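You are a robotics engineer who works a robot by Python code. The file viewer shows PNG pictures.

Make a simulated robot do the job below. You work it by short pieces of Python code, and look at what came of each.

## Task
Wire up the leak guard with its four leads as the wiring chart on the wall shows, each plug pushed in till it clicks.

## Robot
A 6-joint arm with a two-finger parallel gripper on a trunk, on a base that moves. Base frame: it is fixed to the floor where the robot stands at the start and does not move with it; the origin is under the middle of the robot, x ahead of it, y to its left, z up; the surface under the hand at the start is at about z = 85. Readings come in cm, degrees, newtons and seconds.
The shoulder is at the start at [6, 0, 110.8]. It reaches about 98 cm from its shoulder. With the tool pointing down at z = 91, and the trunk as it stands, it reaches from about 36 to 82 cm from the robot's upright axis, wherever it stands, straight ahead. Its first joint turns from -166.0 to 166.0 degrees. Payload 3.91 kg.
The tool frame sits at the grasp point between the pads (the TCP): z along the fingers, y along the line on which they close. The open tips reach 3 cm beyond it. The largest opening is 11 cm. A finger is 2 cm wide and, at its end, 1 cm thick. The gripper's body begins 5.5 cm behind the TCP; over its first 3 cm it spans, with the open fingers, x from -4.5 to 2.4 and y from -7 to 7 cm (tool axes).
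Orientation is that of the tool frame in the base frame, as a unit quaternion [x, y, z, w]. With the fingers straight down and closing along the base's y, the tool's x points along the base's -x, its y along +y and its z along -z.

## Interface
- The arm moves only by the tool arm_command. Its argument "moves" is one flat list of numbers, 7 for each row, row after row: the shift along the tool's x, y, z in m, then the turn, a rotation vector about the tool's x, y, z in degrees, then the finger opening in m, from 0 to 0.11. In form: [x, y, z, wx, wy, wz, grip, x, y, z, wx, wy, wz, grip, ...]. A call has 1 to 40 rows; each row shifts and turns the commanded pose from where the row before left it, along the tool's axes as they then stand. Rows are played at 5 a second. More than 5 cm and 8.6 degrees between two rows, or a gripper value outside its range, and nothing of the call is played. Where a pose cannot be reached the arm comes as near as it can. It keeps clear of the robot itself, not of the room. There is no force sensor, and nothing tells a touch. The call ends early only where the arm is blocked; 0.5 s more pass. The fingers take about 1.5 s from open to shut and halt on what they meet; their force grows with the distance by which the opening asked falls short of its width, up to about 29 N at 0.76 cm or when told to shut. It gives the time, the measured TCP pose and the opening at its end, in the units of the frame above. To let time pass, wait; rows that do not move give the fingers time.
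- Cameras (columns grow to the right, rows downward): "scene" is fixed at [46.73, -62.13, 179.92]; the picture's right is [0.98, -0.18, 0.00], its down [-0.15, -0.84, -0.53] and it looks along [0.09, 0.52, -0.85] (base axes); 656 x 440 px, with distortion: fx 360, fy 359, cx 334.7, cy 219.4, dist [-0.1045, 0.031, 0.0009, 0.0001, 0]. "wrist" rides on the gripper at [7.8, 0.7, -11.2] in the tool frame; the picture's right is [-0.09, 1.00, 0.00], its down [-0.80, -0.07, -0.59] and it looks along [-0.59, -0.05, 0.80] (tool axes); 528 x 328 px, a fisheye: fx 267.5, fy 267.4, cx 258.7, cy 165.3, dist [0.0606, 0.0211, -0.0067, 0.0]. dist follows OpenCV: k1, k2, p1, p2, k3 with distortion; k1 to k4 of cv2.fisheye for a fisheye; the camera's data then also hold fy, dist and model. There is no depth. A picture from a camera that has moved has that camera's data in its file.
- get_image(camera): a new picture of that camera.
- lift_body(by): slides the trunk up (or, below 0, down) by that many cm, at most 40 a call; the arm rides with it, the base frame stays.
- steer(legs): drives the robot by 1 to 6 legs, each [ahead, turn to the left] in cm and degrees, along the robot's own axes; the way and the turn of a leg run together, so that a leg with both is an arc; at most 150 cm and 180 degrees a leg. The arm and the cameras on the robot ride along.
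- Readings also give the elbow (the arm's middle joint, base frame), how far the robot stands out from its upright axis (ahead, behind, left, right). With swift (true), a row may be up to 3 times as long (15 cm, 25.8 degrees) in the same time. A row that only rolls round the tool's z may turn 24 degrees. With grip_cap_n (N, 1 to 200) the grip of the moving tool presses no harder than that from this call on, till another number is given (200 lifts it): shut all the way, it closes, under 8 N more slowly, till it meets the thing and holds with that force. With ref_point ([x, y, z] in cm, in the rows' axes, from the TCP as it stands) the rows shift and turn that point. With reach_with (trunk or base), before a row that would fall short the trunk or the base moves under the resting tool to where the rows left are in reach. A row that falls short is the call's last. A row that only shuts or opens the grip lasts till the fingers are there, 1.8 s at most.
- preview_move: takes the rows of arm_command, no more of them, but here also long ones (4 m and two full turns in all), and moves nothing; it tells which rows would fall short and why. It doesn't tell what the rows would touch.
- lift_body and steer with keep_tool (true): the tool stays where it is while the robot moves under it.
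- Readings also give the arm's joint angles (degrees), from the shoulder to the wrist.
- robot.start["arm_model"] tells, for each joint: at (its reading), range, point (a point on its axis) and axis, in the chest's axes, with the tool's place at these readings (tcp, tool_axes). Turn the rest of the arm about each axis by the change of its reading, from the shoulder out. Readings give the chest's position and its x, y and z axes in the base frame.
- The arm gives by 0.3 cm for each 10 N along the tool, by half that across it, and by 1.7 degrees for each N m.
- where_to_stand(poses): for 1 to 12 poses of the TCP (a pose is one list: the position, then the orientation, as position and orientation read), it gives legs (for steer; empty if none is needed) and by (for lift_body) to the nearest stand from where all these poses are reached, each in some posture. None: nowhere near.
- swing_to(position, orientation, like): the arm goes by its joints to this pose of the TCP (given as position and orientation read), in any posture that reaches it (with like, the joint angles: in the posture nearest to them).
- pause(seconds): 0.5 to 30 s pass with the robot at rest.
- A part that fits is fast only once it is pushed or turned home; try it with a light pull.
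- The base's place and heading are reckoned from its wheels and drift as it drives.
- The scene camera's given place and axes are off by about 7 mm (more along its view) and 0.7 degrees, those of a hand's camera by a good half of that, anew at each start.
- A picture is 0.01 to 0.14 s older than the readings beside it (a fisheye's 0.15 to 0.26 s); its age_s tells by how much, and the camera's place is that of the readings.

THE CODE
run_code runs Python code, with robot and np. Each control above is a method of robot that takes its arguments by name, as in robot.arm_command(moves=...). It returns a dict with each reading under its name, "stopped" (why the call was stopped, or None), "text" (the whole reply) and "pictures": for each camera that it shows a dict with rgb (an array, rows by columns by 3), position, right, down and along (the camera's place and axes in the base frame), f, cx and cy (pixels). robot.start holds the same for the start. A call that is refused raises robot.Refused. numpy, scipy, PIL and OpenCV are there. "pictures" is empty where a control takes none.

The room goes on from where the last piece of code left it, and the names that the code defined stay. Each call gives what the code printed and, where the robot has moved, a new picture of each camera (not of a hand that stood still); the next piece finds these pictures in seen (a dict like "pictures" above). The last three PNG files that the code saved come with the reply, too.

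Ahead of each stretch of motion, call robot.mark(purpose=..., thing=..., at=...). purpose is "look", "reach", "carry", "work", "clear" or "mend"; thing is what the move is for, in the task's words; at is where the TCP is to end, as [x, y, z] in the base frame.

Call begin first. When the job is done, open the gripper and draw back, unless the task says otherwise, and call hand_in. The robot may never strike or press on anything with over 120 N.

Request:
begin()

```text
The code runs in /workdir/runs/start0.
time_s: 0.0
position: [36.68, -31.44, 125.83]
orientation: [-0.001, 1.0, 0.0, 0.0]
finger_gap: 10.98
joint angles: [45.7, 4.5, 0.0, 97.6, 0.0, 77.9, -45.7]
elbow: [10.64, -4.84, 150.37]
trunk travel left (down, up): [-53.3, 7.7]
robot x, y, heading: [-0.08, 0.24, -0.0]
stands out: [42.2, 26.0, 26.3, 38.4]
chest position: [-0.0, -0.08, 110.74]
chest axes: [[1.0, 0.0, 0.0], [0.0, 1.0, 0.0], [0.0, 0.0, 1.0]]
at 0 s; pictures: scene, wrist
```

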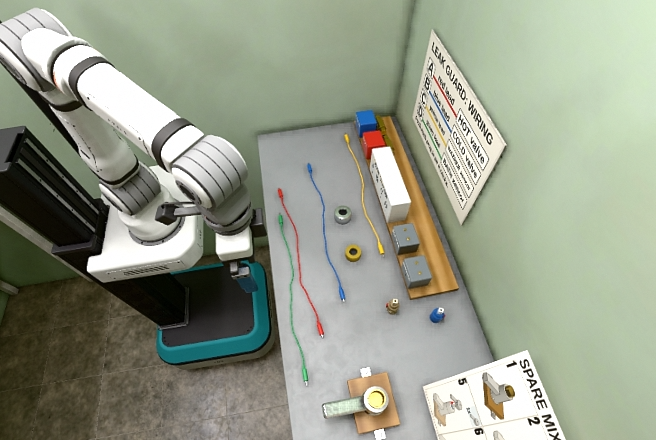

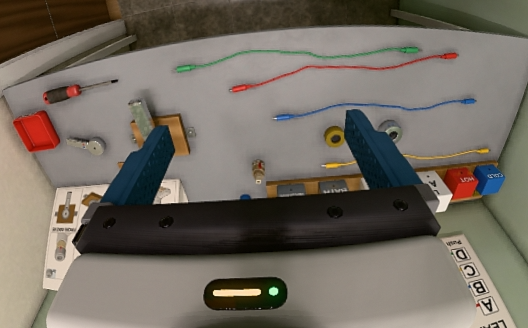

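```python
import cv2, json
from PIL import Image
print({k:v for k,v in robot.start.items() if k not in('pictures',)})
P=robot.start['pictures']
for c in P:
    print(c,{k:v for k,v in P[c].items() if k!='rgb'})
def crop(rgb,box,s,name):
    im=Image.fromarray(rgb).crop(box)
    im=im.resize((int(im.width*s),int(im.height*s)),Image.BICUBIC); im.save(name)
crop(P['scene']['rgb'],(400,20,520,230),6,'a.png')
crop(P['scene']['rgb'],(250,90,480,400),4,'b.png')
crop(P['wrist']['rgb'],(0,0,528,328),3,'c.png')
```

```text
{'stopped': None, 'text': 'time_s: 0.0\nposition: [36.68, -31.44, 125.83]\norientation: [-0.001, 1.0, 0.0, 0.0]\nfinger_gap: 10.98\njoint angles: [45.7, 4.5, 0.0, 97.6, 0.0, 77.9, -45.7]\nelbow: [10.64, -4.84, 150.37]\ntrunk travel left (down, up): [-53.3, 7.7]\nrobot x, y, heading: [-0.08, 0.24, -0.0]\nstands out: [42.2, 26.0, 26.3, 38.4]\nchest position: [-0.0, -0.08, 110.74]\nchest axes: [[1.0, 0.0, 0.0], [0.0, 1.0, 0.0], [0.0, 0.0, 1.0]]', 'time_s': 0.0, 'position': [36.68, -31.44, 125.83], 'orientation': [-0.001, 1.0, 0.0, 0.0], 'finger_gap': 10.98, 'joint angles': [45.7, 4.5, 0.0, 97.6, 0.0, 77.9, -45.7], 'elbow': [10.64, -4.84, 150.37], 'trunk travel left (down, up)': [-53.3, 7.7], 'robot x, y, heading': [-0.08, 0.24, -0.0], 'stands out': [42.2, 26.0, 26.3, 38.4], 'chest position': [-0.0, -0.08, 110.74], 'chest axes': [[1.0, 0.0, 0.0], [0.0, 1.0, 0.0], [0.0, 0.0, 1.0]], 'arm_model': {'at': [45.69, 4.54, 0.0, 97.56, 0.0, 77.89, -45.69], 'range': [[-164.0, 164.0], [-84.0, 118.0], [0.0, 0.0], [2.0, 147.0], [-164.0, 164.0], [-115.0, 115.0], [-172.0, 172.0]], 'point': [[6.0, 0.0, -15.98], [5.99, 0.0, 0.02], [6.66, -0.68, 11.98], [10.84, -4.96, 39.59], [19.48, -13.81, 40.8], [36.66, -31.42, 35.53], [36.66, -31.42, 28.53]], 'axis': [[0.0, 0.0, -1.0], [0.7155, 0.6986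, 0.0], [0.0, 0.0, 0.0], [0.7155, 0.6986, 0.0], [0.683, -0.6996, -0.2097], [0.7155, 0.6986, 0.0], [0.0, -0.0001, -1.0]], 'slides': [False, False, False, False, False, False, False], 'tcp': [36.66, -31.42, 15.03], 'tool_axes': [[-1.0, -0.0001, 0.0], [-0.0001, 1.0, -0.0001], [0.0, -0.0001, -1.0]]}}
scene {'position': array([ 46.73, -62.13, 179.92]), 'right': array([ 0.9842, -0.1773,  0.    ]), 'down': array([-0.1505, -0.8353, -0.5289]), 'along': array([ 0.0938,  0.5205, -0.8487]), 'f': 360.0, 'cx': 334.7, 'cy': 219.4, 'fy': 359.0, 'dist': array([-1.045e-01,  3.100e-02,  9.000e-04,  1.000e-04,  0.000e+00]), 'model': 'radial', 'age_s': 0.105}
wrist {'position': array([ 28.89, -30.71, 136.94]), 'right': array([ 8.790e-02,  9.961e-01, -3.000e-04]), 'down': array([ 0.801 , -0.0705,  0.5944]), 'along': array([ 0.5921, -0.0524, -0.8041]), 'f': 267.5, 'cx': 258.7, 'cy': 165.3, 'fy': 267.4, 'dist': array([ 0.0606,  0.0211, -0.0067,  0.    ]), 'model': 'fisheye', 'age_s': 0.245}
at 0 s; pictures: a.png, b.png, c.png
```

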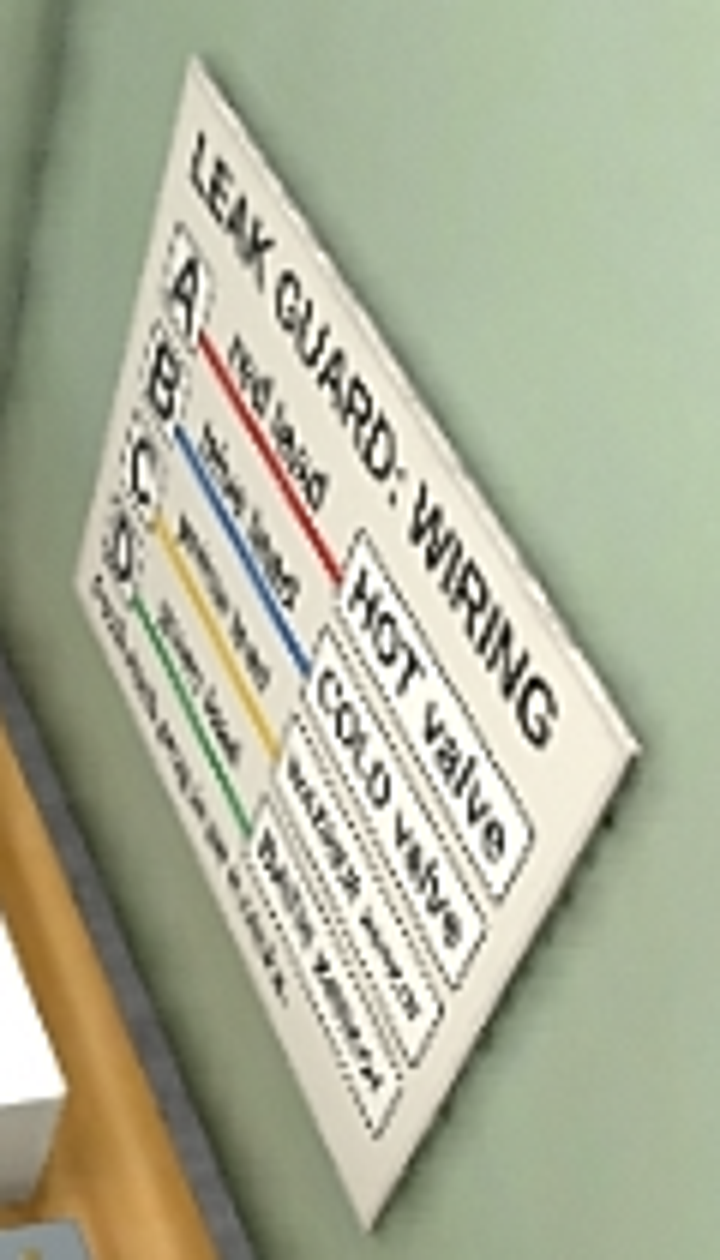

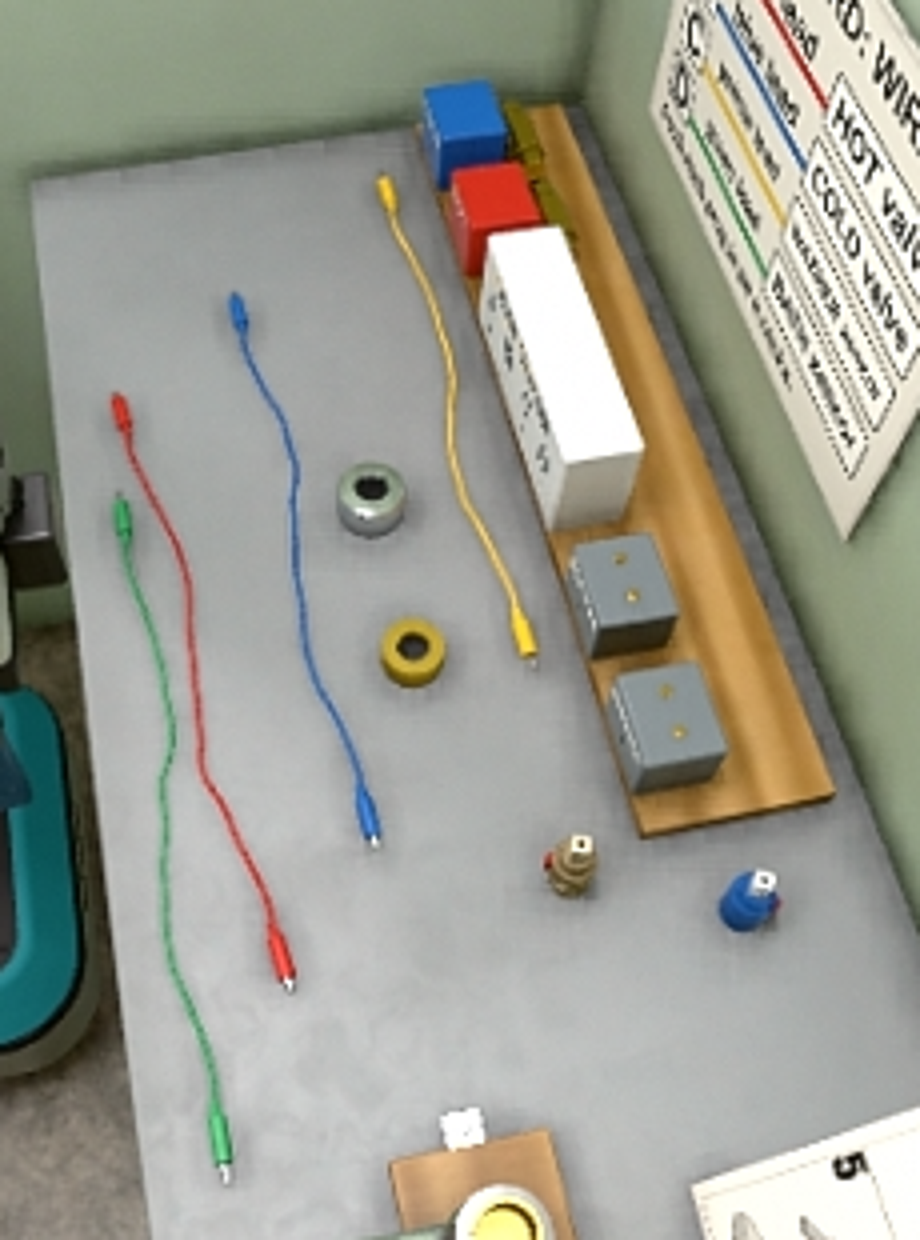

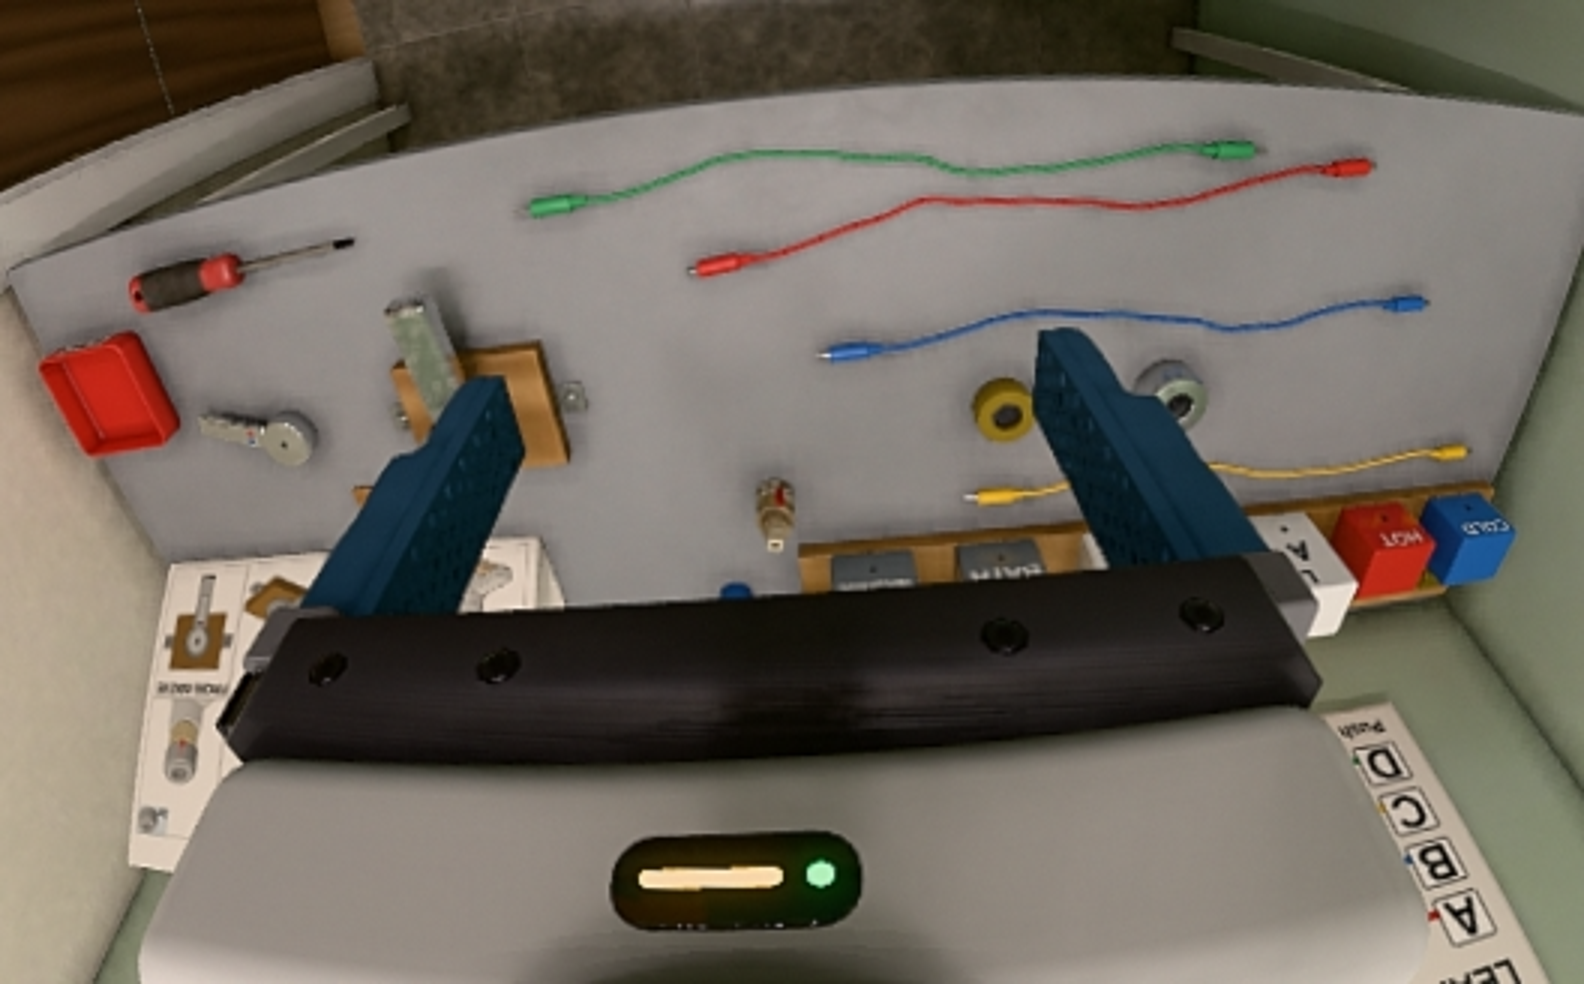

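```python
from scipy.spatial.transform import Rotation as Rot, Slerp
def camR(c):
    R=np.array([c['right'],c['down'],c['along']],float)
    u,_,vt=np.linalg.svd(R); return u@vt
def camK(c): return np.array([[c['f'],0,c['cx']],[0,c['fy'],c['cy']],[0,0,1.]])
def proj(c,X):
    X=np.asarray(X,float); sh=X.shape[:-1]
    Y=(X.reshape(-1,3)-c['position'])@camR(c).T
    d=c['dist']
    if c['model']=='fisheye':
        r=np.hypot(Y[:,0],Y[:,1])+1e-12; th=np.arctan2(r,Y[:,2])
        thd=th*(1+d[0]*th**2+d[1]*th**4+d[2]*th**6+d[3]*th**8)
        u=thd*Y[:,0]/r; v=thd*Y[:,1]/r
        bad=th>1.5
    else:
        x=Y[:,0]/Y[:,2]; y=Y[:,1]/Y[:,2]; r2=x*x+y*y
        k=1+d[0]*r2+d[1]*r2**2+d[4]*r2**3
        u=x*k+2*d[2]*x*y+d[3]*(r2+2*x*x); v=y*k+d[2]*(r2+2*y*y)+2*d[3]*x*y
        bad=Y[:,2]<=0
    o=np.stack([u*c['f']+c['cx'],v*c['fy']+c['cy']],-1); o[bad]=-1000
    return o.reshape(sh+(2,))
def ray(c,uv):
    p=np.array(uv,float).reshape(-1,1,2)
    if c['model']=='fisheye': n=cv2.fisheye.undistortPoints(p,camK(c),np.array(c['dist'],float))
    else: n=cv2.undistortPointsIter(p,camK(c),np.array(c['dist'],float),None,None,(3,100,1e-10))
    n=n.reshape(-1,2); d=np.c_[n,np.ones(len(n))]@camR(c); d/=np.linalg.norm(d,axis=1)[:,None]
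    return d[0] if np.ndim(uv)==1 else d
def hit(c,uv,val,ax=2):
    d=ray(c,uv); t=(val-c['position'][ax])/d[...,ax]
    return c['position']+d*np.asarray(t)[...,None]
def tri(obs):
    A=np.zeros((3,3));b=np.zeros(3)
    for c,uv in obs:
        d=ray(c,uv); M=np.eye(3)-np.outer(d,d); A+=M; b+=M@c['position']
    X=np.linalg.solve(A,b)
    return X,[np.round(proj(c,X)-uv,1) for c,uv in obs]
def planeview(c,o,eu,ev,w,h,s):
    U,V=np.meshgrid(np.arange(int(w*s))/s,np.arange(int(h*s))/s)
    X=np.array(o,float)+U[...,None]*np.array(eu,float)+V[...,None]*np.array(ev,float)
    m=proj(c,X).astype(np.float32)
    return cv2.remap(c['rgb'],m[...,0],m[...,1],cv2.INTER_CUBIC)
def topview(c,z,x0,x1,y0,y1,s,step=5):
    # up = +x, left = +y
    im=planeview(c,[x1,y1,z],[0,-1,0],[-1,0,0],y1-y0,x1-x0,s).copy()
    for x in np.arange(np.ceil(x0/step)*step,x1,step):
        v=int(round((x1-x)*s)); cv2.line(im,(0,v),(12,v),(255,255,0),1); cv2.putText(im,'%g'%x,(14,v+4),0,0.4,(255,255,0),1)
        for y in np.arange(np.ceil(y0/step)*step,y1,step):
            cv2.circle(im,(int(round((y1-y)*s)),v),1,(255,0,255),-1)
    for y in np.arange(np.ceil(y0/step)*step,y1,step):
        u=int(round((y1-y)*s)); cv2.line(im,(u,0),(u,12),(255,255,0),1); cv2.putText(im,'%g'%y,(u-10,24),0,0.4,(255,255,0),1)
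    return im
def save(im,n): Image.fromarray(im).save(n)
S0=P['scene'];W0=P['wrist']
# triangulate plug centres
sc={'g_r':(250+220/4,90+1140/4),'g_l':(250+122/4,90+517/4),'r_r':(250+282/4,90+960/4),'r_l':(250+121/4,90+413/4),'b_r':(250+369/4,90+818/4),'b_l':(250+238/4,90+312/4),'y_r':(250+524/4,90+638/4),'y_l':(250+387/4,90+192/4)}
wr={'g_r':(550/3,207/3),'g_l':(1233/3,150/3),'r_r':(718/3,266/3),'r_l':(1353/3,167/3),'b_r':(850/3,351/3),'b_l':(1409/3,303/3),'y_r':(995/3,496/3),'y_l':(1452/3,452/3)}
for k in sc:
    print(k,tri([(S0,np.array(sc[k])-.5),(W0,np.array(wr[k])-.5)]))
save(topview(S0,85.5,30,90,-60,50,12),'a.png')
save(topview(W0,85.5,30,90,-60,50,12),'b.png')
save(planeview(S0,[84,40,135],[0,-1,0],[0,0,-1],70,50,16),'c.png')
```

```text
g_r (array([ 41.85398684, -47.25457445,  84.62422068]), [array([ 0.4, -0.4]), array([-0.5, -0.5])])
g_l (array([40.49869322, -0.85124963, 85.31543404]), [array([ 0., -0.]), array([-0., -0.])])
r_r (array([ 47.47663035, -36.58474539,  84.33866281]), [array([ 0.4, -0.5]), array([-0.6, -0.5])])
r_l (array([41.36060055,  9.50868218, 85.00890955]), [array([-0.1, -0.3]), array([-0.4, -0.1])])
b_r (array([ 54.95061564, -27.81302175,  84.13962487]), [array([ 0.1, -0.3]), array([-0.4, -0.3])])
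b_l (array([52.29246623, 18.59215938, 84.71636474]), [array([-0. , -0.1]), array([-0.1, -0. ])])
y_r (array([ 68.85044296, -16.25325483,  84.57121997]), [array([ 0. , -0.2]), array([-0.2, -0.1])])
y_l (array([67.71880449, 30.39163178, 84.5950367 ]), [array([0.1, 0.1]), array([0.2, 0. ])])
at 0 s; pictures: a.png, b.png, c.png
```

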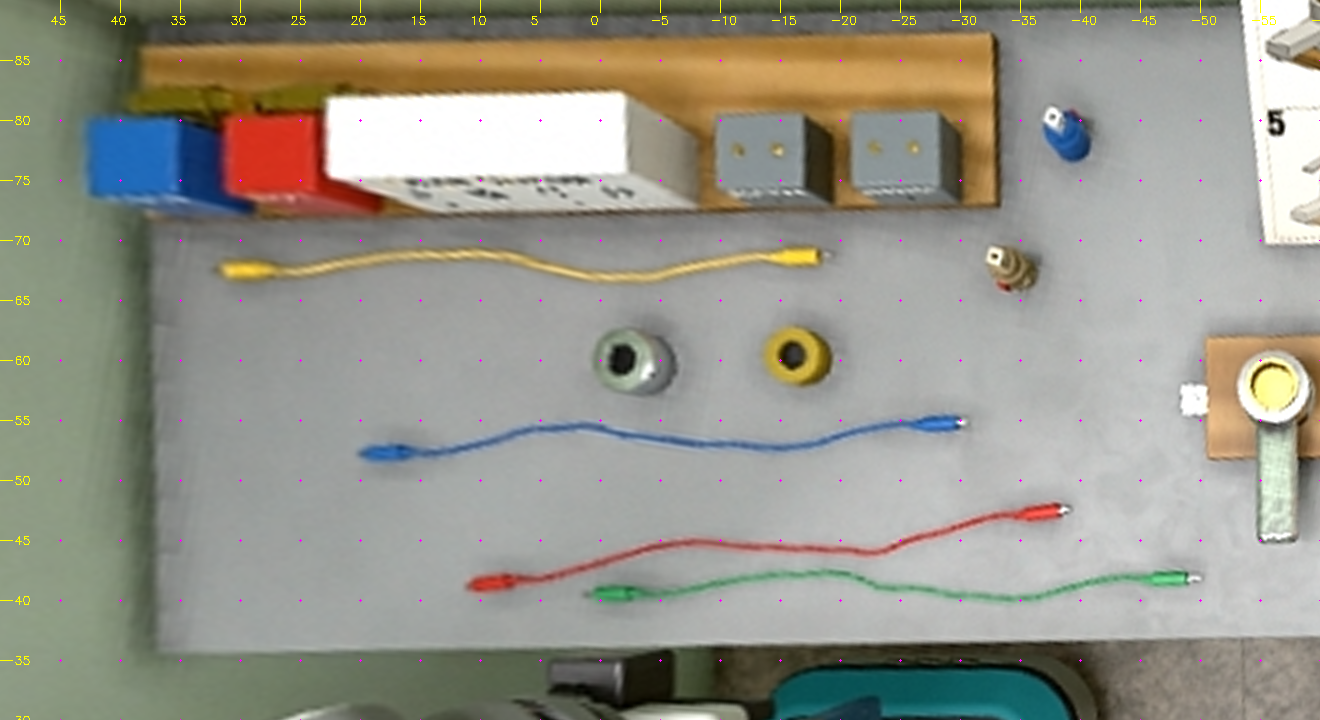

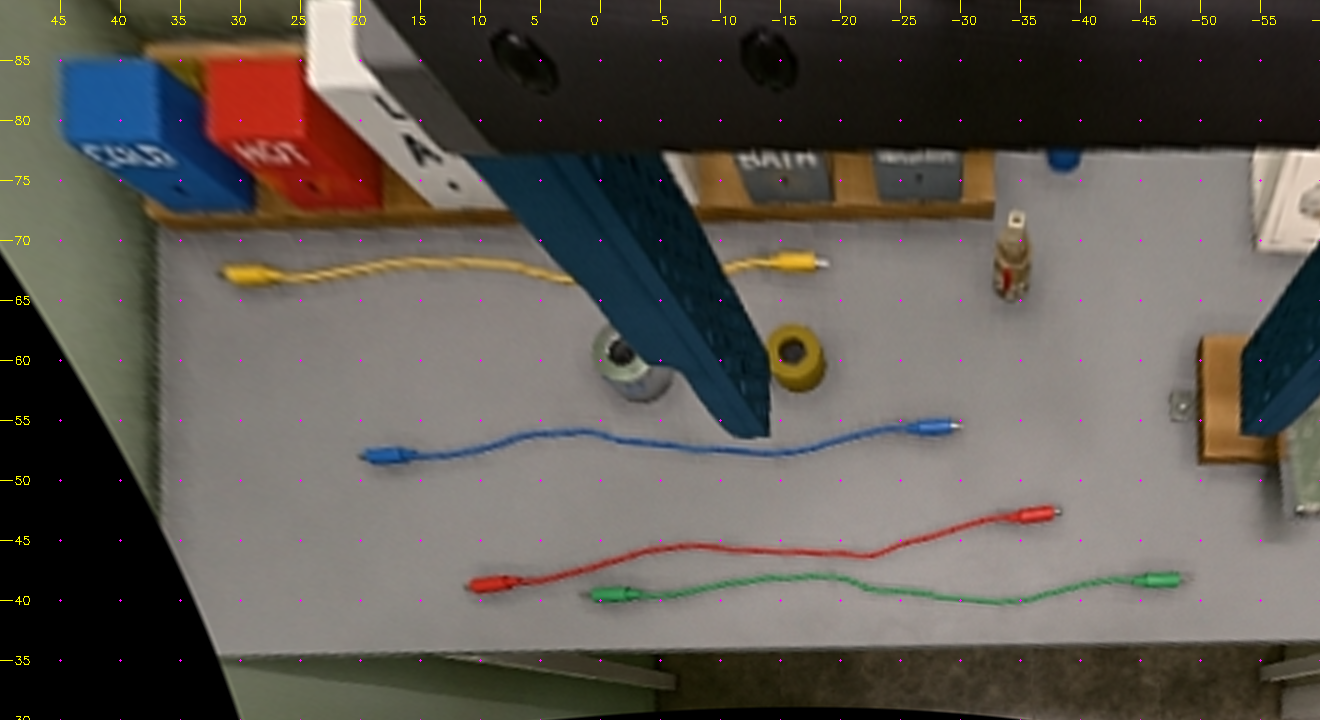

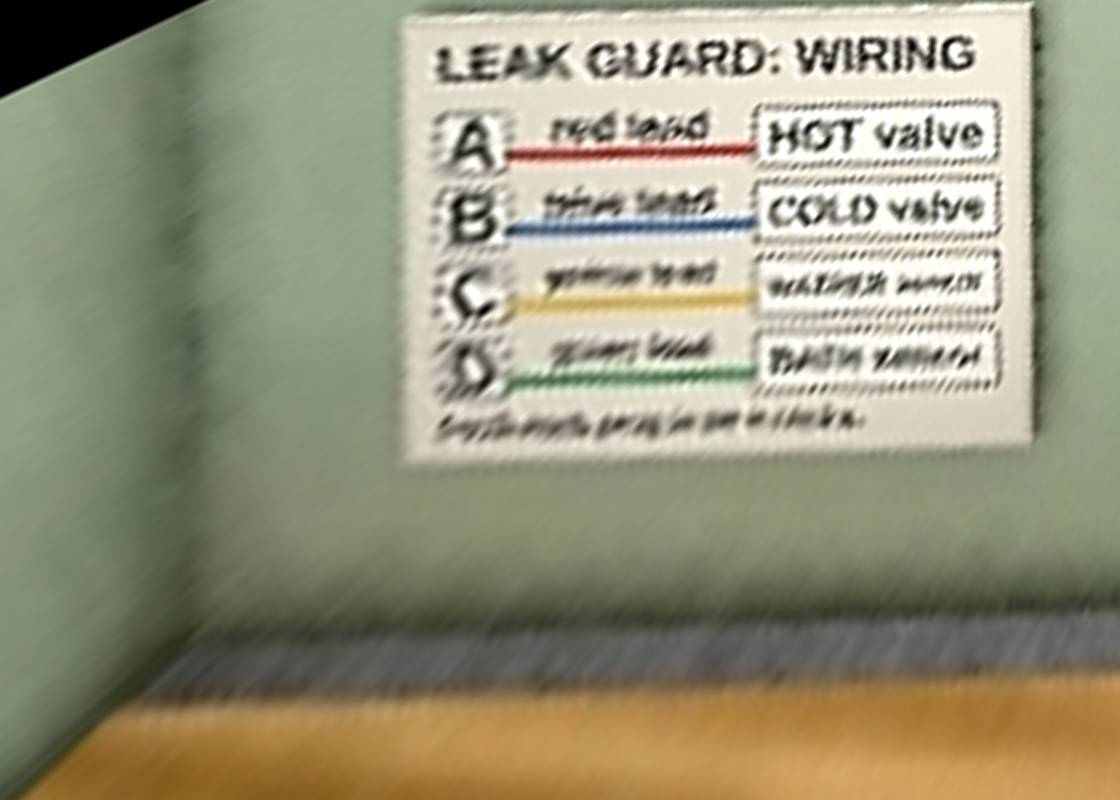

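```python
crop(S0['rgb'],(340,100,440,230),9,'a.png')
crop(W0['rgb'],(400,140,528,230),10,'b.png')
crop(S0['rgb'],(370,200,470,330),9,'c.png')
```

```text
at 0 s; pictures: a.png, b.png, c.png
```

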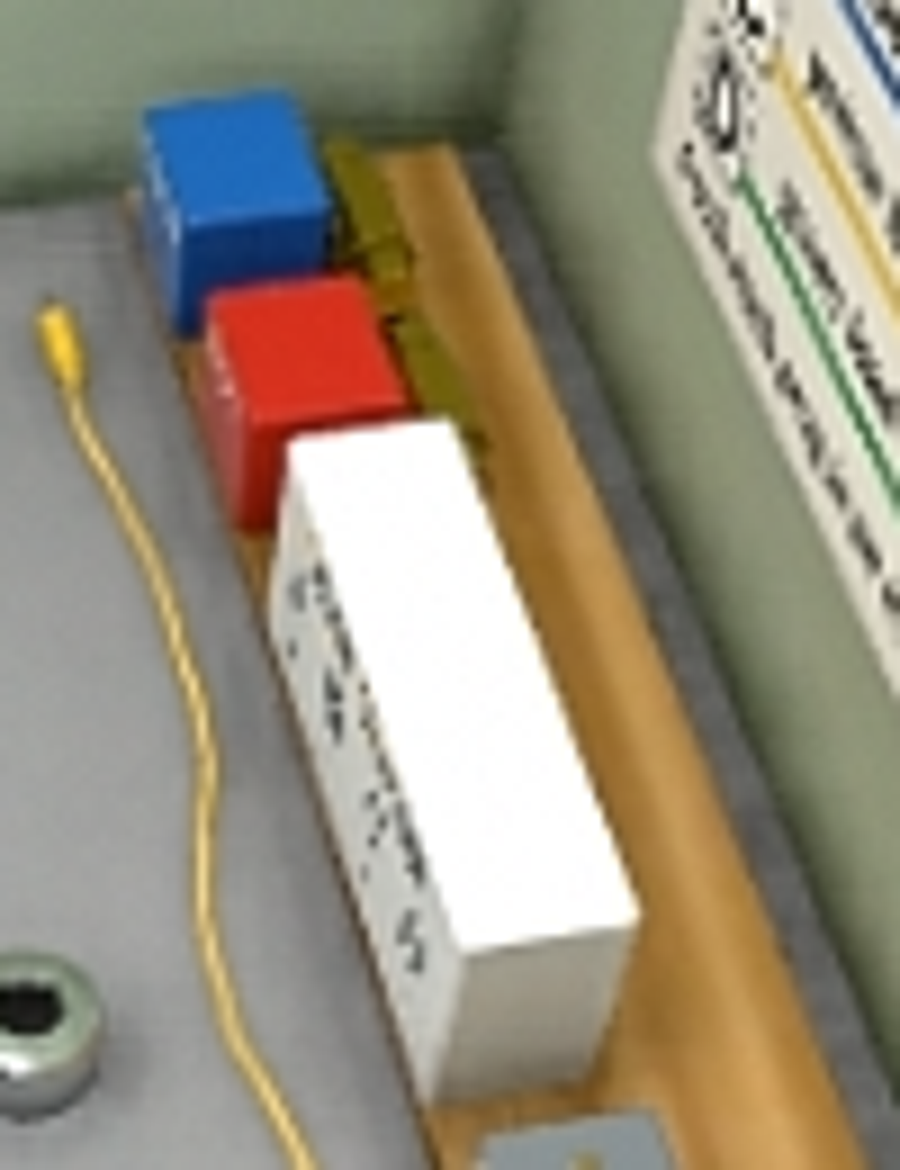

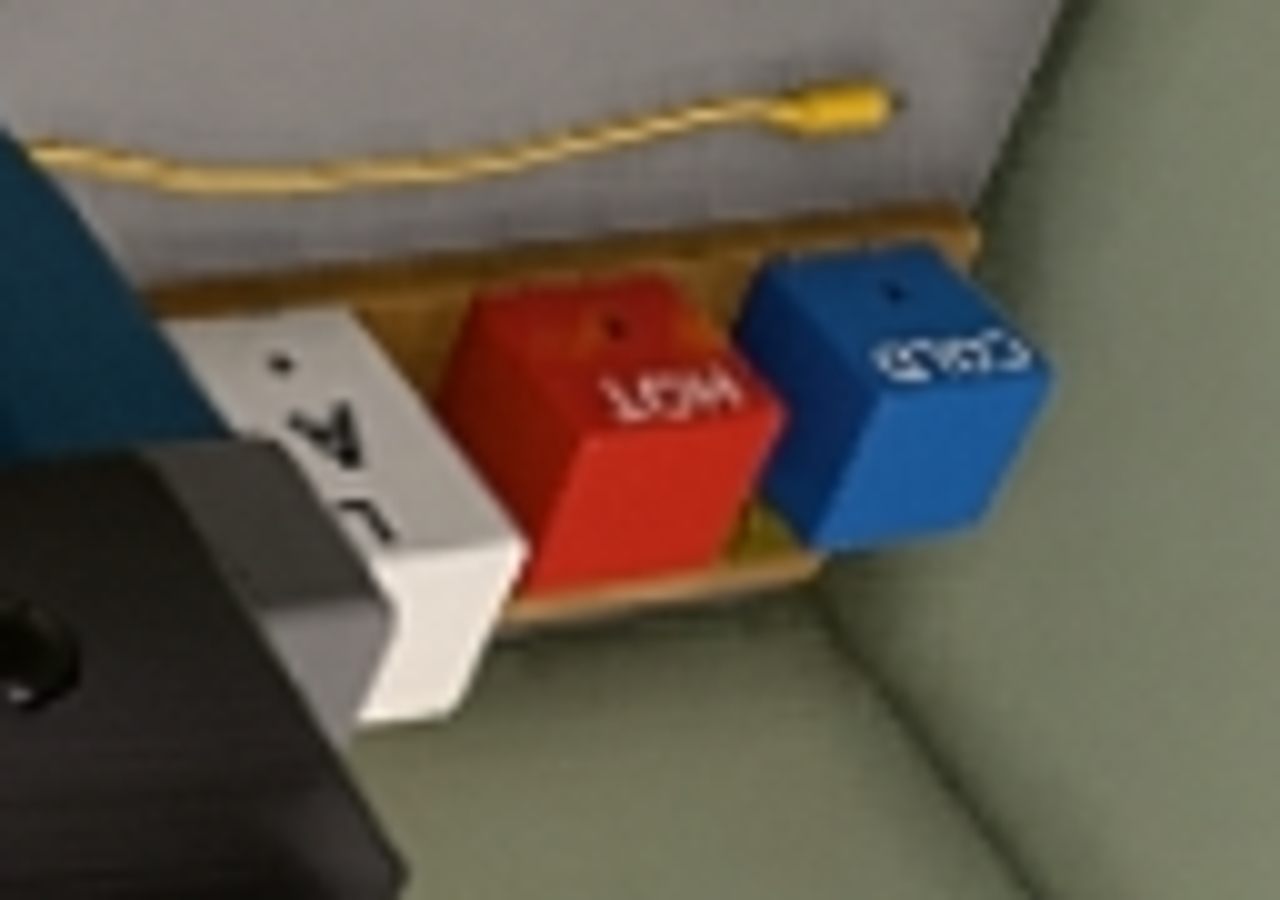

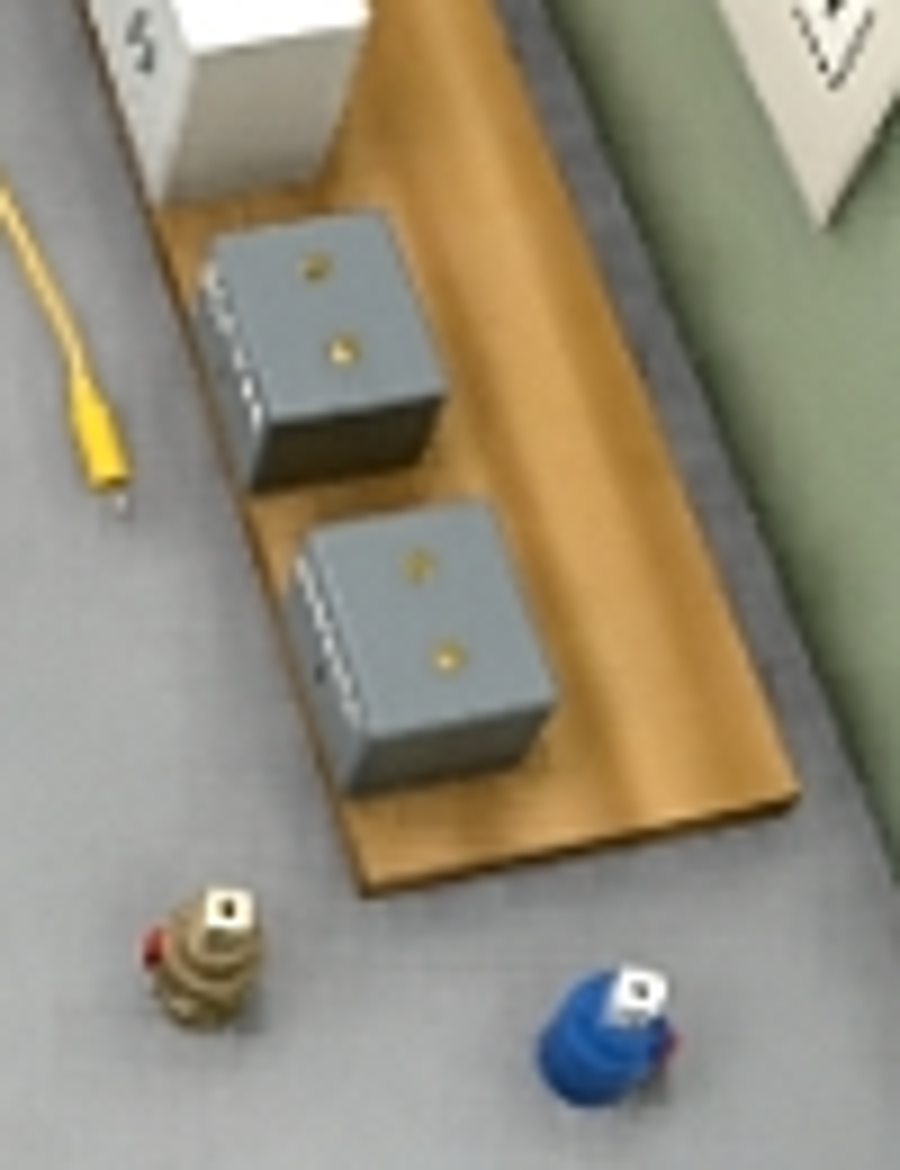

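```python
sa=lambda u,v:np.array([340+u/9-.5,100+v/9-.5])
wb=lambda u,v:np.array([400+u/10-.5,140+v/10-.5])
scc=lambda u,v:np.array([370+u/9-.5,200+v/9-.5])
np.set_printoptions(precision=2,suppress=True,linewidth=150)
L={'cold TLF':((143,108),(1055,372)),'cold TRF':((182,222),(885,395)),'cold TRB':((333,205),(820,552)),'cold TLB':((290,90),(985,522)),'cold BRF':((178,338),(770,260)),
'hot TLF':((208,293),(785,412)),'hot TRF':((250,425),(588,437)),'hot BRF':((240,533),(478,295)),
'guard TLF':((287,437),(527,545)),'guard TLB':((450,418),(450,715)),'A':((292,650),(280,362)),'board LF top':((130,190),(980,235)),'board LB':((445,147),(820,570))}
for k,(a,b) in L.items(): print(k,*tri([(S0,sa(*a)),(W0,wb(*b))]))
for n,p in dict(gTRF=sa(462,952),gBRF=sa(432,1105),bathTRF=scc(265,425),bathBRF=scc(252,492),washTRF=scc(372,735),washBRF=scc(348,795)).items():
    print(n,hit(S0,p,73.2,0))
for p in [wb(1060,10),wb(985,190)]: print('table edge',hit(W0,p,84.2))
for p in [sa(0,212),sa(120,200),sa(495,150)]: print('table edge',hit(S0,p,84.2))
for p in [(1174/3,38/3),(1180/3,0)]: print('floor',hit(W0,np.array(p),0))
print(hit(S0,np.array([100.,265]),0),hit(S0,np.array([20.,288]),0))
```

```text
cold TLF [71.79 34.94 92.31] [array([0.2, 0.4]), array([0.5, 0. ])]
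cold TRF [71.91 28.28 92.27] [array([0.2, 0.5]), array([0.7, 0.1])]
cold TRB [77.97 28.85 92.  ] [array([-0.1, -0.2]), array([-0.3, -0. ])]
cold TLB [77.95 35.8  91.82] [array([-0.1, -0.1]), array([-0.2, -0. ])]
cold BRF [72.14 28.69 85.81] [array([-0., -0.]), array([-0., -0.])]
hot TLF [72.02 24.43 92.31] [array([0.1, 0.2]), array([0.3, 0. ])]
hot TRF [72.01 17.46 92.38] [array([0.1, 0.2]), array([0.3, 0.1])]
hot BRF [72.15 17.75 86.12] [array([0. , 0.1]), array([0.1, 0. ])]
guard TLF [72.17 13.45 95.81] [array([0.1, 0.4]), array([0.5, 0.1])]
guard TLB [78.04 13.36 95.91] [array([0.1, 0.2]), array([0.3, 0.1])]
A [72.21 10.16 88.06] [array([0.1, 0.3]), array([0.3, 0.1])]
board LF top [72.06 37.53 85.71] [array([0.1, 0.1]), array([0.1, 0. ])]
board LB [85.78 37.87 85.7 ] [array([0. , 0.1]), array([0.1, 0. ])]
gTRF [73.2  -7.25 93.51]
gBRF [73.2  -7.71 84.75]
bathTRF [ 73.2  -18.63  88.91]
bathBRF [ 73.2  -19.16  85.19]
washTRF [ 73.2  -29.87  90.18]
washBRF [ 73.2  -30.08  85.81]
table edge [65.07 38.52 84.2 ]
table edge [71.55 38.72 84.2 ]
table edge [66.77 38.82 84.2 ]
table edge [71.91 38.65 84.2 ]
table edge [88.48 38.98 84.2 ]
floor [40.65 35.03  0.  ]
floor [34.22 35.65  0.  ]
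[-70.12  41.83   0.  ] [-115.38   34.95    0.  ]
at 0 s; pictures: none, as the robot has not moved
```

```python
def ori(yaw,tilt=0,roll=0):
    # yaw: direction the pin points (0 = +x); tilt: fingers lean toward the pin; roll about the pin axis
    R0=Rot.from_matrix(np.array([[-1,0,0],[0,1,0],[0,0,-1.]]))
    return Rot.from_euler('z',yaw,degrees=True)*Rot.from_euler('x',roll,degrees=True)*Rot.from_euler('y',-tilt,degrees=True)*R0
st={'p':np.array(robot.start['position']),'R':Rot.from_quat(robot.start['orientation']),'g':0.11,'last':robot.start}
LOG=[]
def upd(r):
    st['last']=r; st['p']=np.array(r['position']); st['R']=Rot.from_quat(r['orientation'])
    if r.get('stopped'): print('STOPPED',r['stopped'])
def rows_from(poses,p0,R0):
    out=[];p=p0;R=R0
    for (q,Q,g) in poses:
        out+= list(R.inv().apply(q-p)/100)+list((R.inv()*Q).as_rotvec(degrees=True))+[float(g)]
        p=q;R=Q
    return [float(x) for x in out]
def plan(wps,v=4.0,w=7.5,p0=None,R0=None,g0=None,blend=3.0,ease=True):
    # wps: list of (pos, Rot, grip); rounded corners, eased ends
    p0=st['p'] if p0 is None else p0; R0=st['R'] if R0 is None else R0; g0=st['g'] if g0 is None else g0
    Ps=[np.array(p0,float)]+[np.array(a[0],float) for a in wps]; Rs=[R0]+[a[1] for a in wps]; Gs=[g0]+[a[2] for a in wps]
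    T=[0]
    for i in range(len(wps)):
        T.append(T[-1]+max(np.linalg.norm(Ps[i+1]-Ps[i])/v,np.degrees((Rs[i].inv()*Rs[i+1]).magnitude())/w,1e-3))
    T=np.array(T); Ps=np.array(Ps); sl=Slerp(T,Rot.concatenate(Rs))
    n=int(np.ceil(T[-1]+(1.5 if ease else 0))); n=max(n,1)
    wts=np.array([min(1,(i+1)/2.5,(n-i)/2.5) if ease else 1 for i in range(n)]); ts=np.cumsum(wts)/wts.sum()*T[-1]
    out=[]
    for t in ts:
        t=min(t,T[-1]); h=min(blend/v,t,T[-1]-t); tt=np.clip(t+np.linspace(-h,h,9),0,T[-1])
        p=np.array([np.interp(tt,T,Ps[:,k]).mean() for k in range(3)])
        out.append((p,sl(tt).mean(),np.interp(t,T,Gs)))
    return out
def go(wps,**kw):
    extra={k:kw.pop(k) for k in list(kw) if k in('grip_cap_n',)}
    poses=plan(wps,**kw); p,R=st['p'],st['R']
    assert len(poses)<=40,len(poses)
    r=robot.arm_command(moves=rows_from(poses,p,R),**extra); upd(r); st['g']=poses[-1][2]
    print('t',r['time_s'],'pos',r['position'],'err',st['p']-poses[-1][0],'ang err',np.round(np.degrees((st['R']*poses[-1][1].inv()).as_rotvec()),2),'gap',r['finger_gap'],'J',r['joint angles'])
    return r
def prev(p,R):
    r=robot.preview_move(moves=rows_from([(np.array(p,float),R,0.03)],st['p'],st['R'])); print(p,r['text'])
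PICS={'s0':S0,'w0':W0}
def snap(name,cam='wrist'):
    r=robot.get_image(camera=cam); c=r['pictures'][cam]; c['tcp']=st['p'].copy(); c['Rt']=st['R']; c['gap']=st['last']['finger_gap']; PICS[name]=c; return c
for p,R in [((68.8,-16.3,87.4),ori(-90)),((70,-26.5,90.5),ori(0)),((70,31.5,90.5),ori(0,0,15)),((70,31.5,90.5),ori(0,10,15)),((40.5,-1,87.3),ori(90,15)),((42,-47,87.3),ori(-90,0)),((67.7,30,87.4),ori(90,8))]: prev(p,R)
crop(S0['rgb'],(190,180,300,310),9,'a.png')
```

```text
(68.8, -16.3, 87.4) every row is in reach
(70, -26.5, 90.5) every row is in reach
(70, 31.5, 90.5) every row is in reach
(70, 31.5, 90.5) every row is in reach
(40.5, -1, 87.3) every row is in reach
(42, -47, 87.3) every row is in reach
(67.7, 30, 87.4) every row is in reach
at 0 s; pictures: scene, wrist, a.png
```

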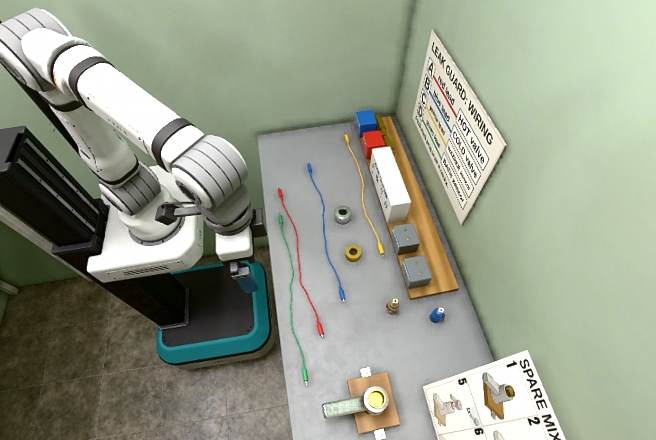

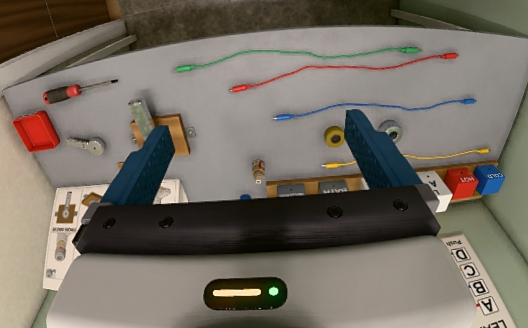

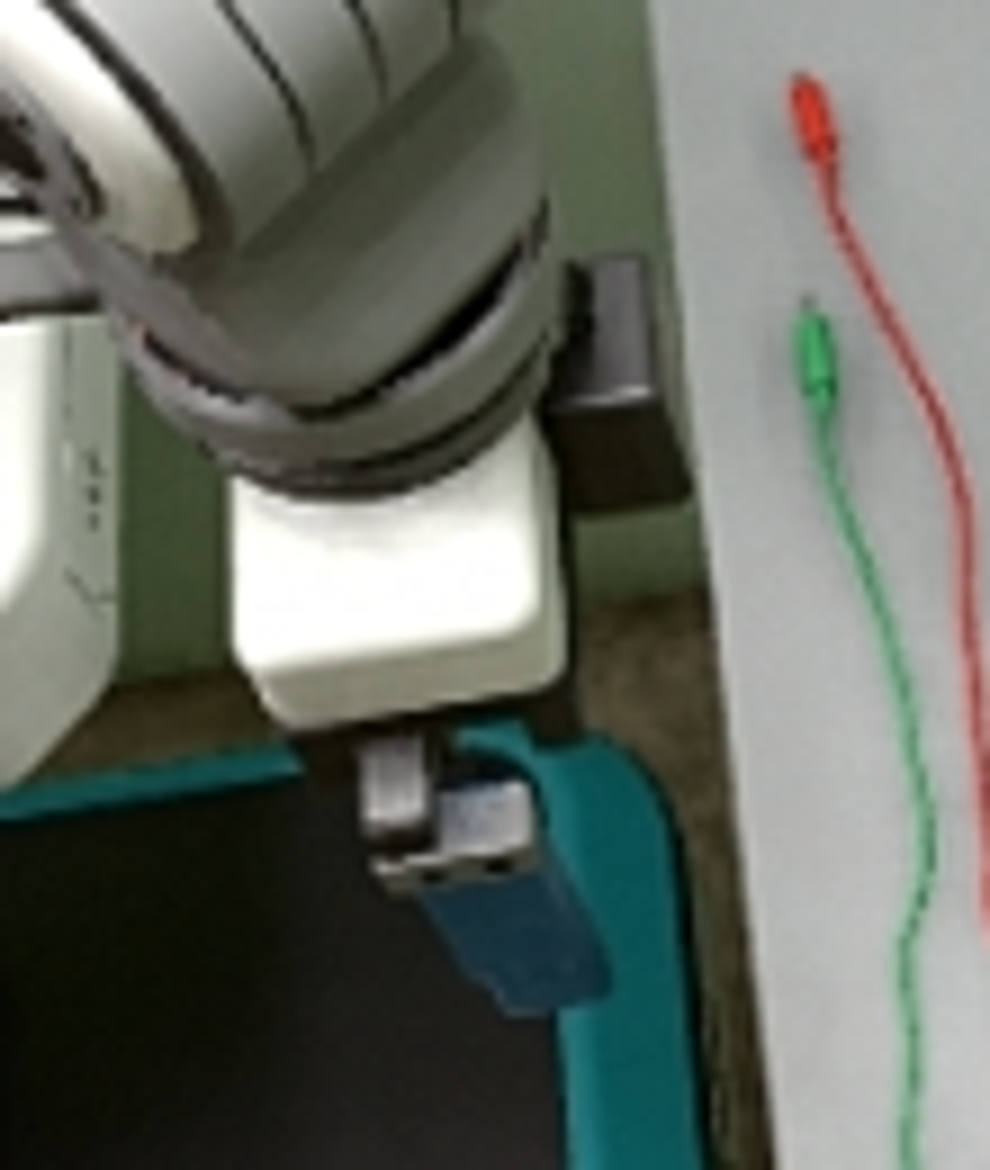

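```python
robot.mark(purpose='reach',thing='yellow lead, right plug',at=[68.8,-16.3,87.3])
r=go([((62,-18,103),ori(-15),0.085)])
c=snap('w1'); s=snap('s1','scene')
crop(c['rgb'],(0,0,528,240),3,'a.png')
print(proj(S0,W0['position']),proj(s,c['position']))
crop(s['rgb'],(280,110,460,300),5,'b.png')
```

```text
t 2.9 pos [62.02, -18.2, 103.06] err [ 0.02 -0.2   0.06] ang err [0.13 0.1  0.07] gap 8.5 J [17.9, 35.4, 0.0, 88.8, -0.1, 56.0, -2.9]
[175.24 213.77] [332.86 194.81]
at 3 s; pictures: scene, wrist, a.png, b.png
```

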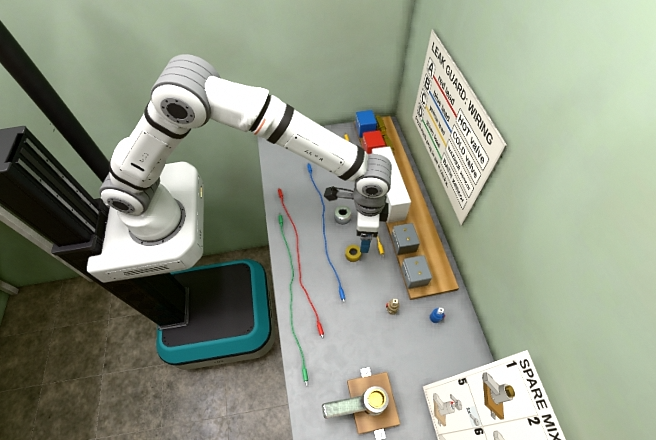

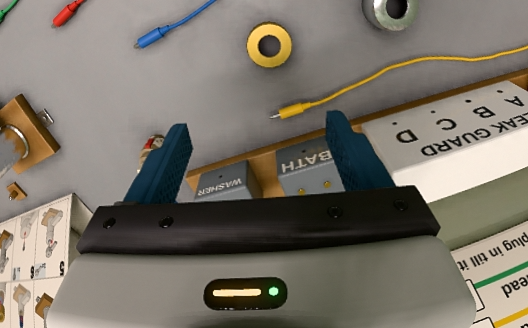

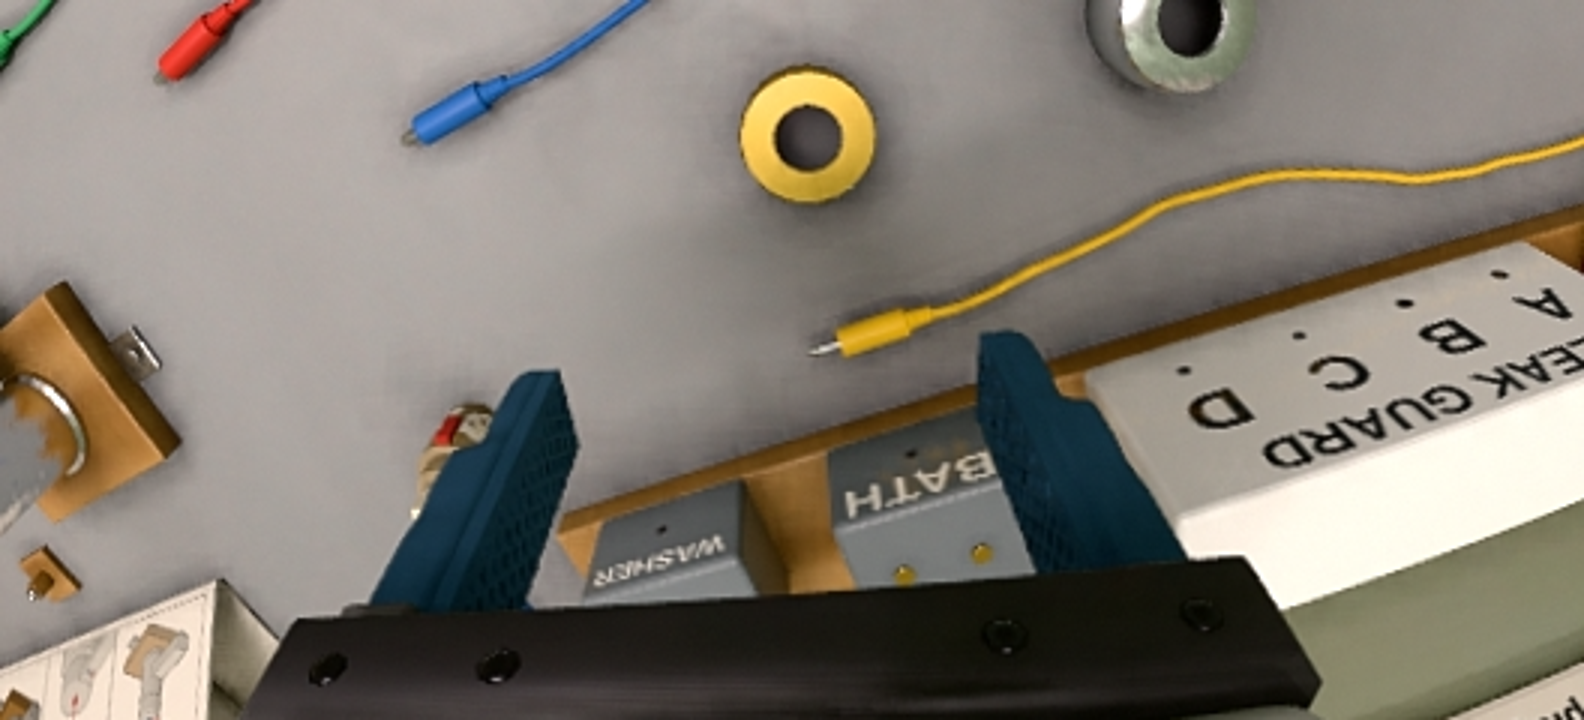

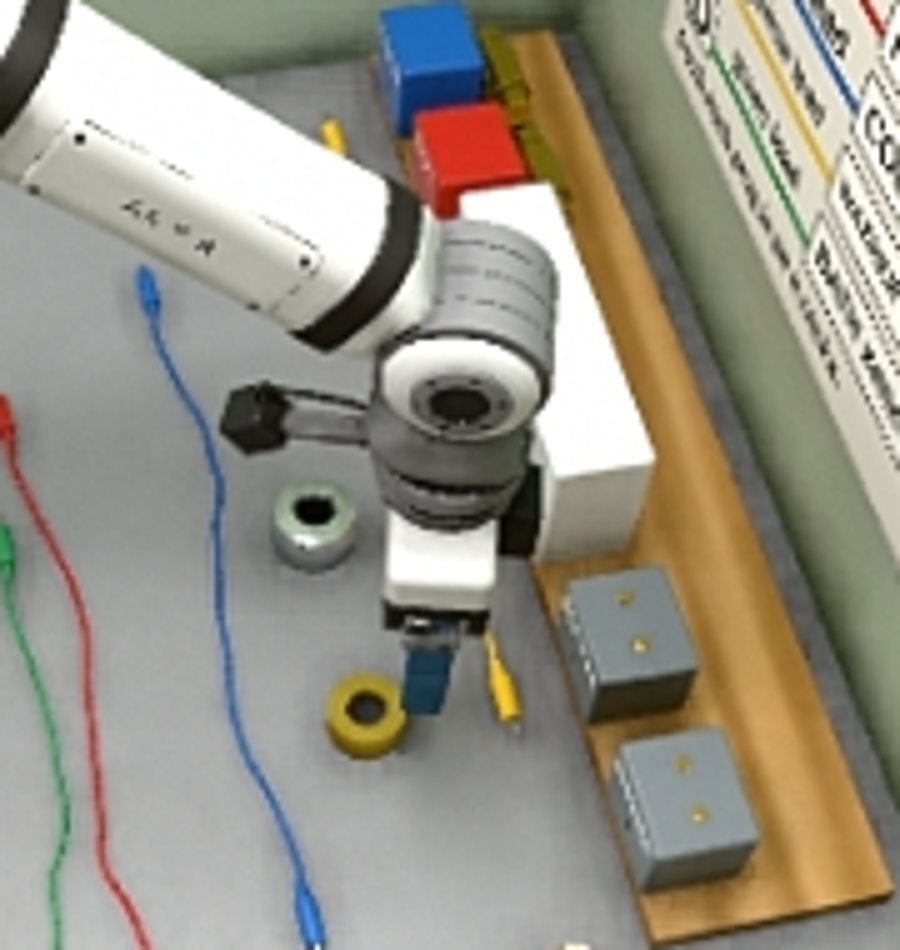

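```python
from PIL import ImageDraw
def zoom(c,cx,cy,hw,hh,s,name=None,pts=None,tick=5,gain=1.0):
    x0,y0=int(round(cx-hw)),int(round(cy-hh)); 
    im=Image.fromarray(np.clip(c['rgb'].astype(float)*gain,0,255).astype(np.uint8)).crop((x0,y0,x0+2*hw,y0+2*hh)).resize((2*hw*s,2*hh*s),Image.BICUBIC)
    d=ImageDraw.Draw(im)
    for x in range(x0,x0+2*hw):
        if x%tick==0: u=(x-x0+.5)*s; d.line([(u,0),(u,6)],fill=(255,0,255)); d.text((u-8,7),str(x),fill=(255,0,255))
    for y in range(y0,y0+2*hh):
        if y%tick==0: v=(y-y0+.5)*s; d.line([(0,v),(6,v)],fill=(255,0,255)); d.text((8,v-5),str(y),fill=(255,0,255))
    if pts is not None:
        for p in np.array(pts).reshape(-1,2):
            u,v=(p[0]-x0+.5)*s,(p[1]-y0+.5)*s; d.ellipse([u-1.5,v-1.5,u+1.5,v+1.5],fill=(0,255,0))
    if name: im.save(name)
    return im
def blob(c,uv,r=4,dark=True):
    g=c['rgb'].astype(float).mean(2); uv=np.array(uv,float)
    for it in range(4):
        x0,y0=int(round(uv[0])),int(round(uv[1])); R=r+2
        Y,X=np.mgrid[y0-R:y0+R+1,x0-R:x0+R+1]; p=g[Y,X]; dd=np.hypot(X-uv[0],Y-uv[1])
        bg=np.median(p[(dd>r-1)&(dd<r+1.5)]); w=(bg-p) if dark else (p-bg)
        w=np.clip(w-0.2*w[dd<=r].max(),0,None)*(dd<=r)
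        uv=np.array([(w*X).sum(),(w*Y).sum()])/w.sum()
    return uv
w1=PICS['w1']
OBS={}
def add(n,pic,uv): OBS.setdefault(n,{})[pic]=np.array(uv,float)
for n,uv in dict(A=(1500,275),B=(1405,303),C=(1300,336),D=(1184,371),BATH=(911,453),WASHER=(661,529)).items():
    b=blob(w1,np.array(uv)/3-.5); add(n,'w1',b); print(n,b,hit(w1,b,72.2,0))
for n,X in dict(A=(72.2,10.16,88.06),HOT=(72.1,21,88.06),COLD=(72.1,31.8,88.06),BATH=(72.4,-15.8,88.06),WASHER=(72.5,-26.7,88.06)).items():
    b=blob(W0,proj(W0,X),3); add(n,'w0',b); print(n,proj(W0,X),b)
for n in ['A','BATH','WASHER']: print(n,*tri([(PICS[k],v) for k,v in OBS[n].items()]))
zoom(w1,290,112,30,20,16,'a.png')
zoom(W0,315,180,50,25,12,'b.png',pts=[OBS['BATH']['w0'],OBS['WASHER']['w0']])
zoom(w1,270,160,90,50,8,'c.png',tick=10,gain=1.3)
```

```text
A [499.39  91.09] [72.2  10.29 88.17]
B [467.78 100.71] [72.2   5.1  88.27]
C [432.55 111.45] [72.2  -0.07 88.38]
D [394.24 123.04] [72.2  -5.18 88.46]
BATH [303.35 150.81] [ 72.2  -16.32  88.7 ]
WASHER [220.21 176.09] [ 72.2  -26.81  88.88]
A [427.86 175.76] [427.65 175.94]
HOT [460.35 172.26] [461.11 172.41]
COLD [488.73 169.3 ] [488.95 168.73]
BATH [334.65 184.58] [333.28 185.47]
WASHER [290.81 188.21] [290.51 189.41]
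A [71.79  9.69 88.68] [array([-0.6, -0.3]), array([0.2, 0.2])]
BATH [ 72.21 -16.3   88.62] [array([ 0.1, -0.4]), array([-0.1,  0.2])]
WASHER [ 72.25 -26.84  88.79] [array([ 0. , -0.1]), array([-0.,  0.])]
at 3 s; pictures: a.png, b.png, c.png
```

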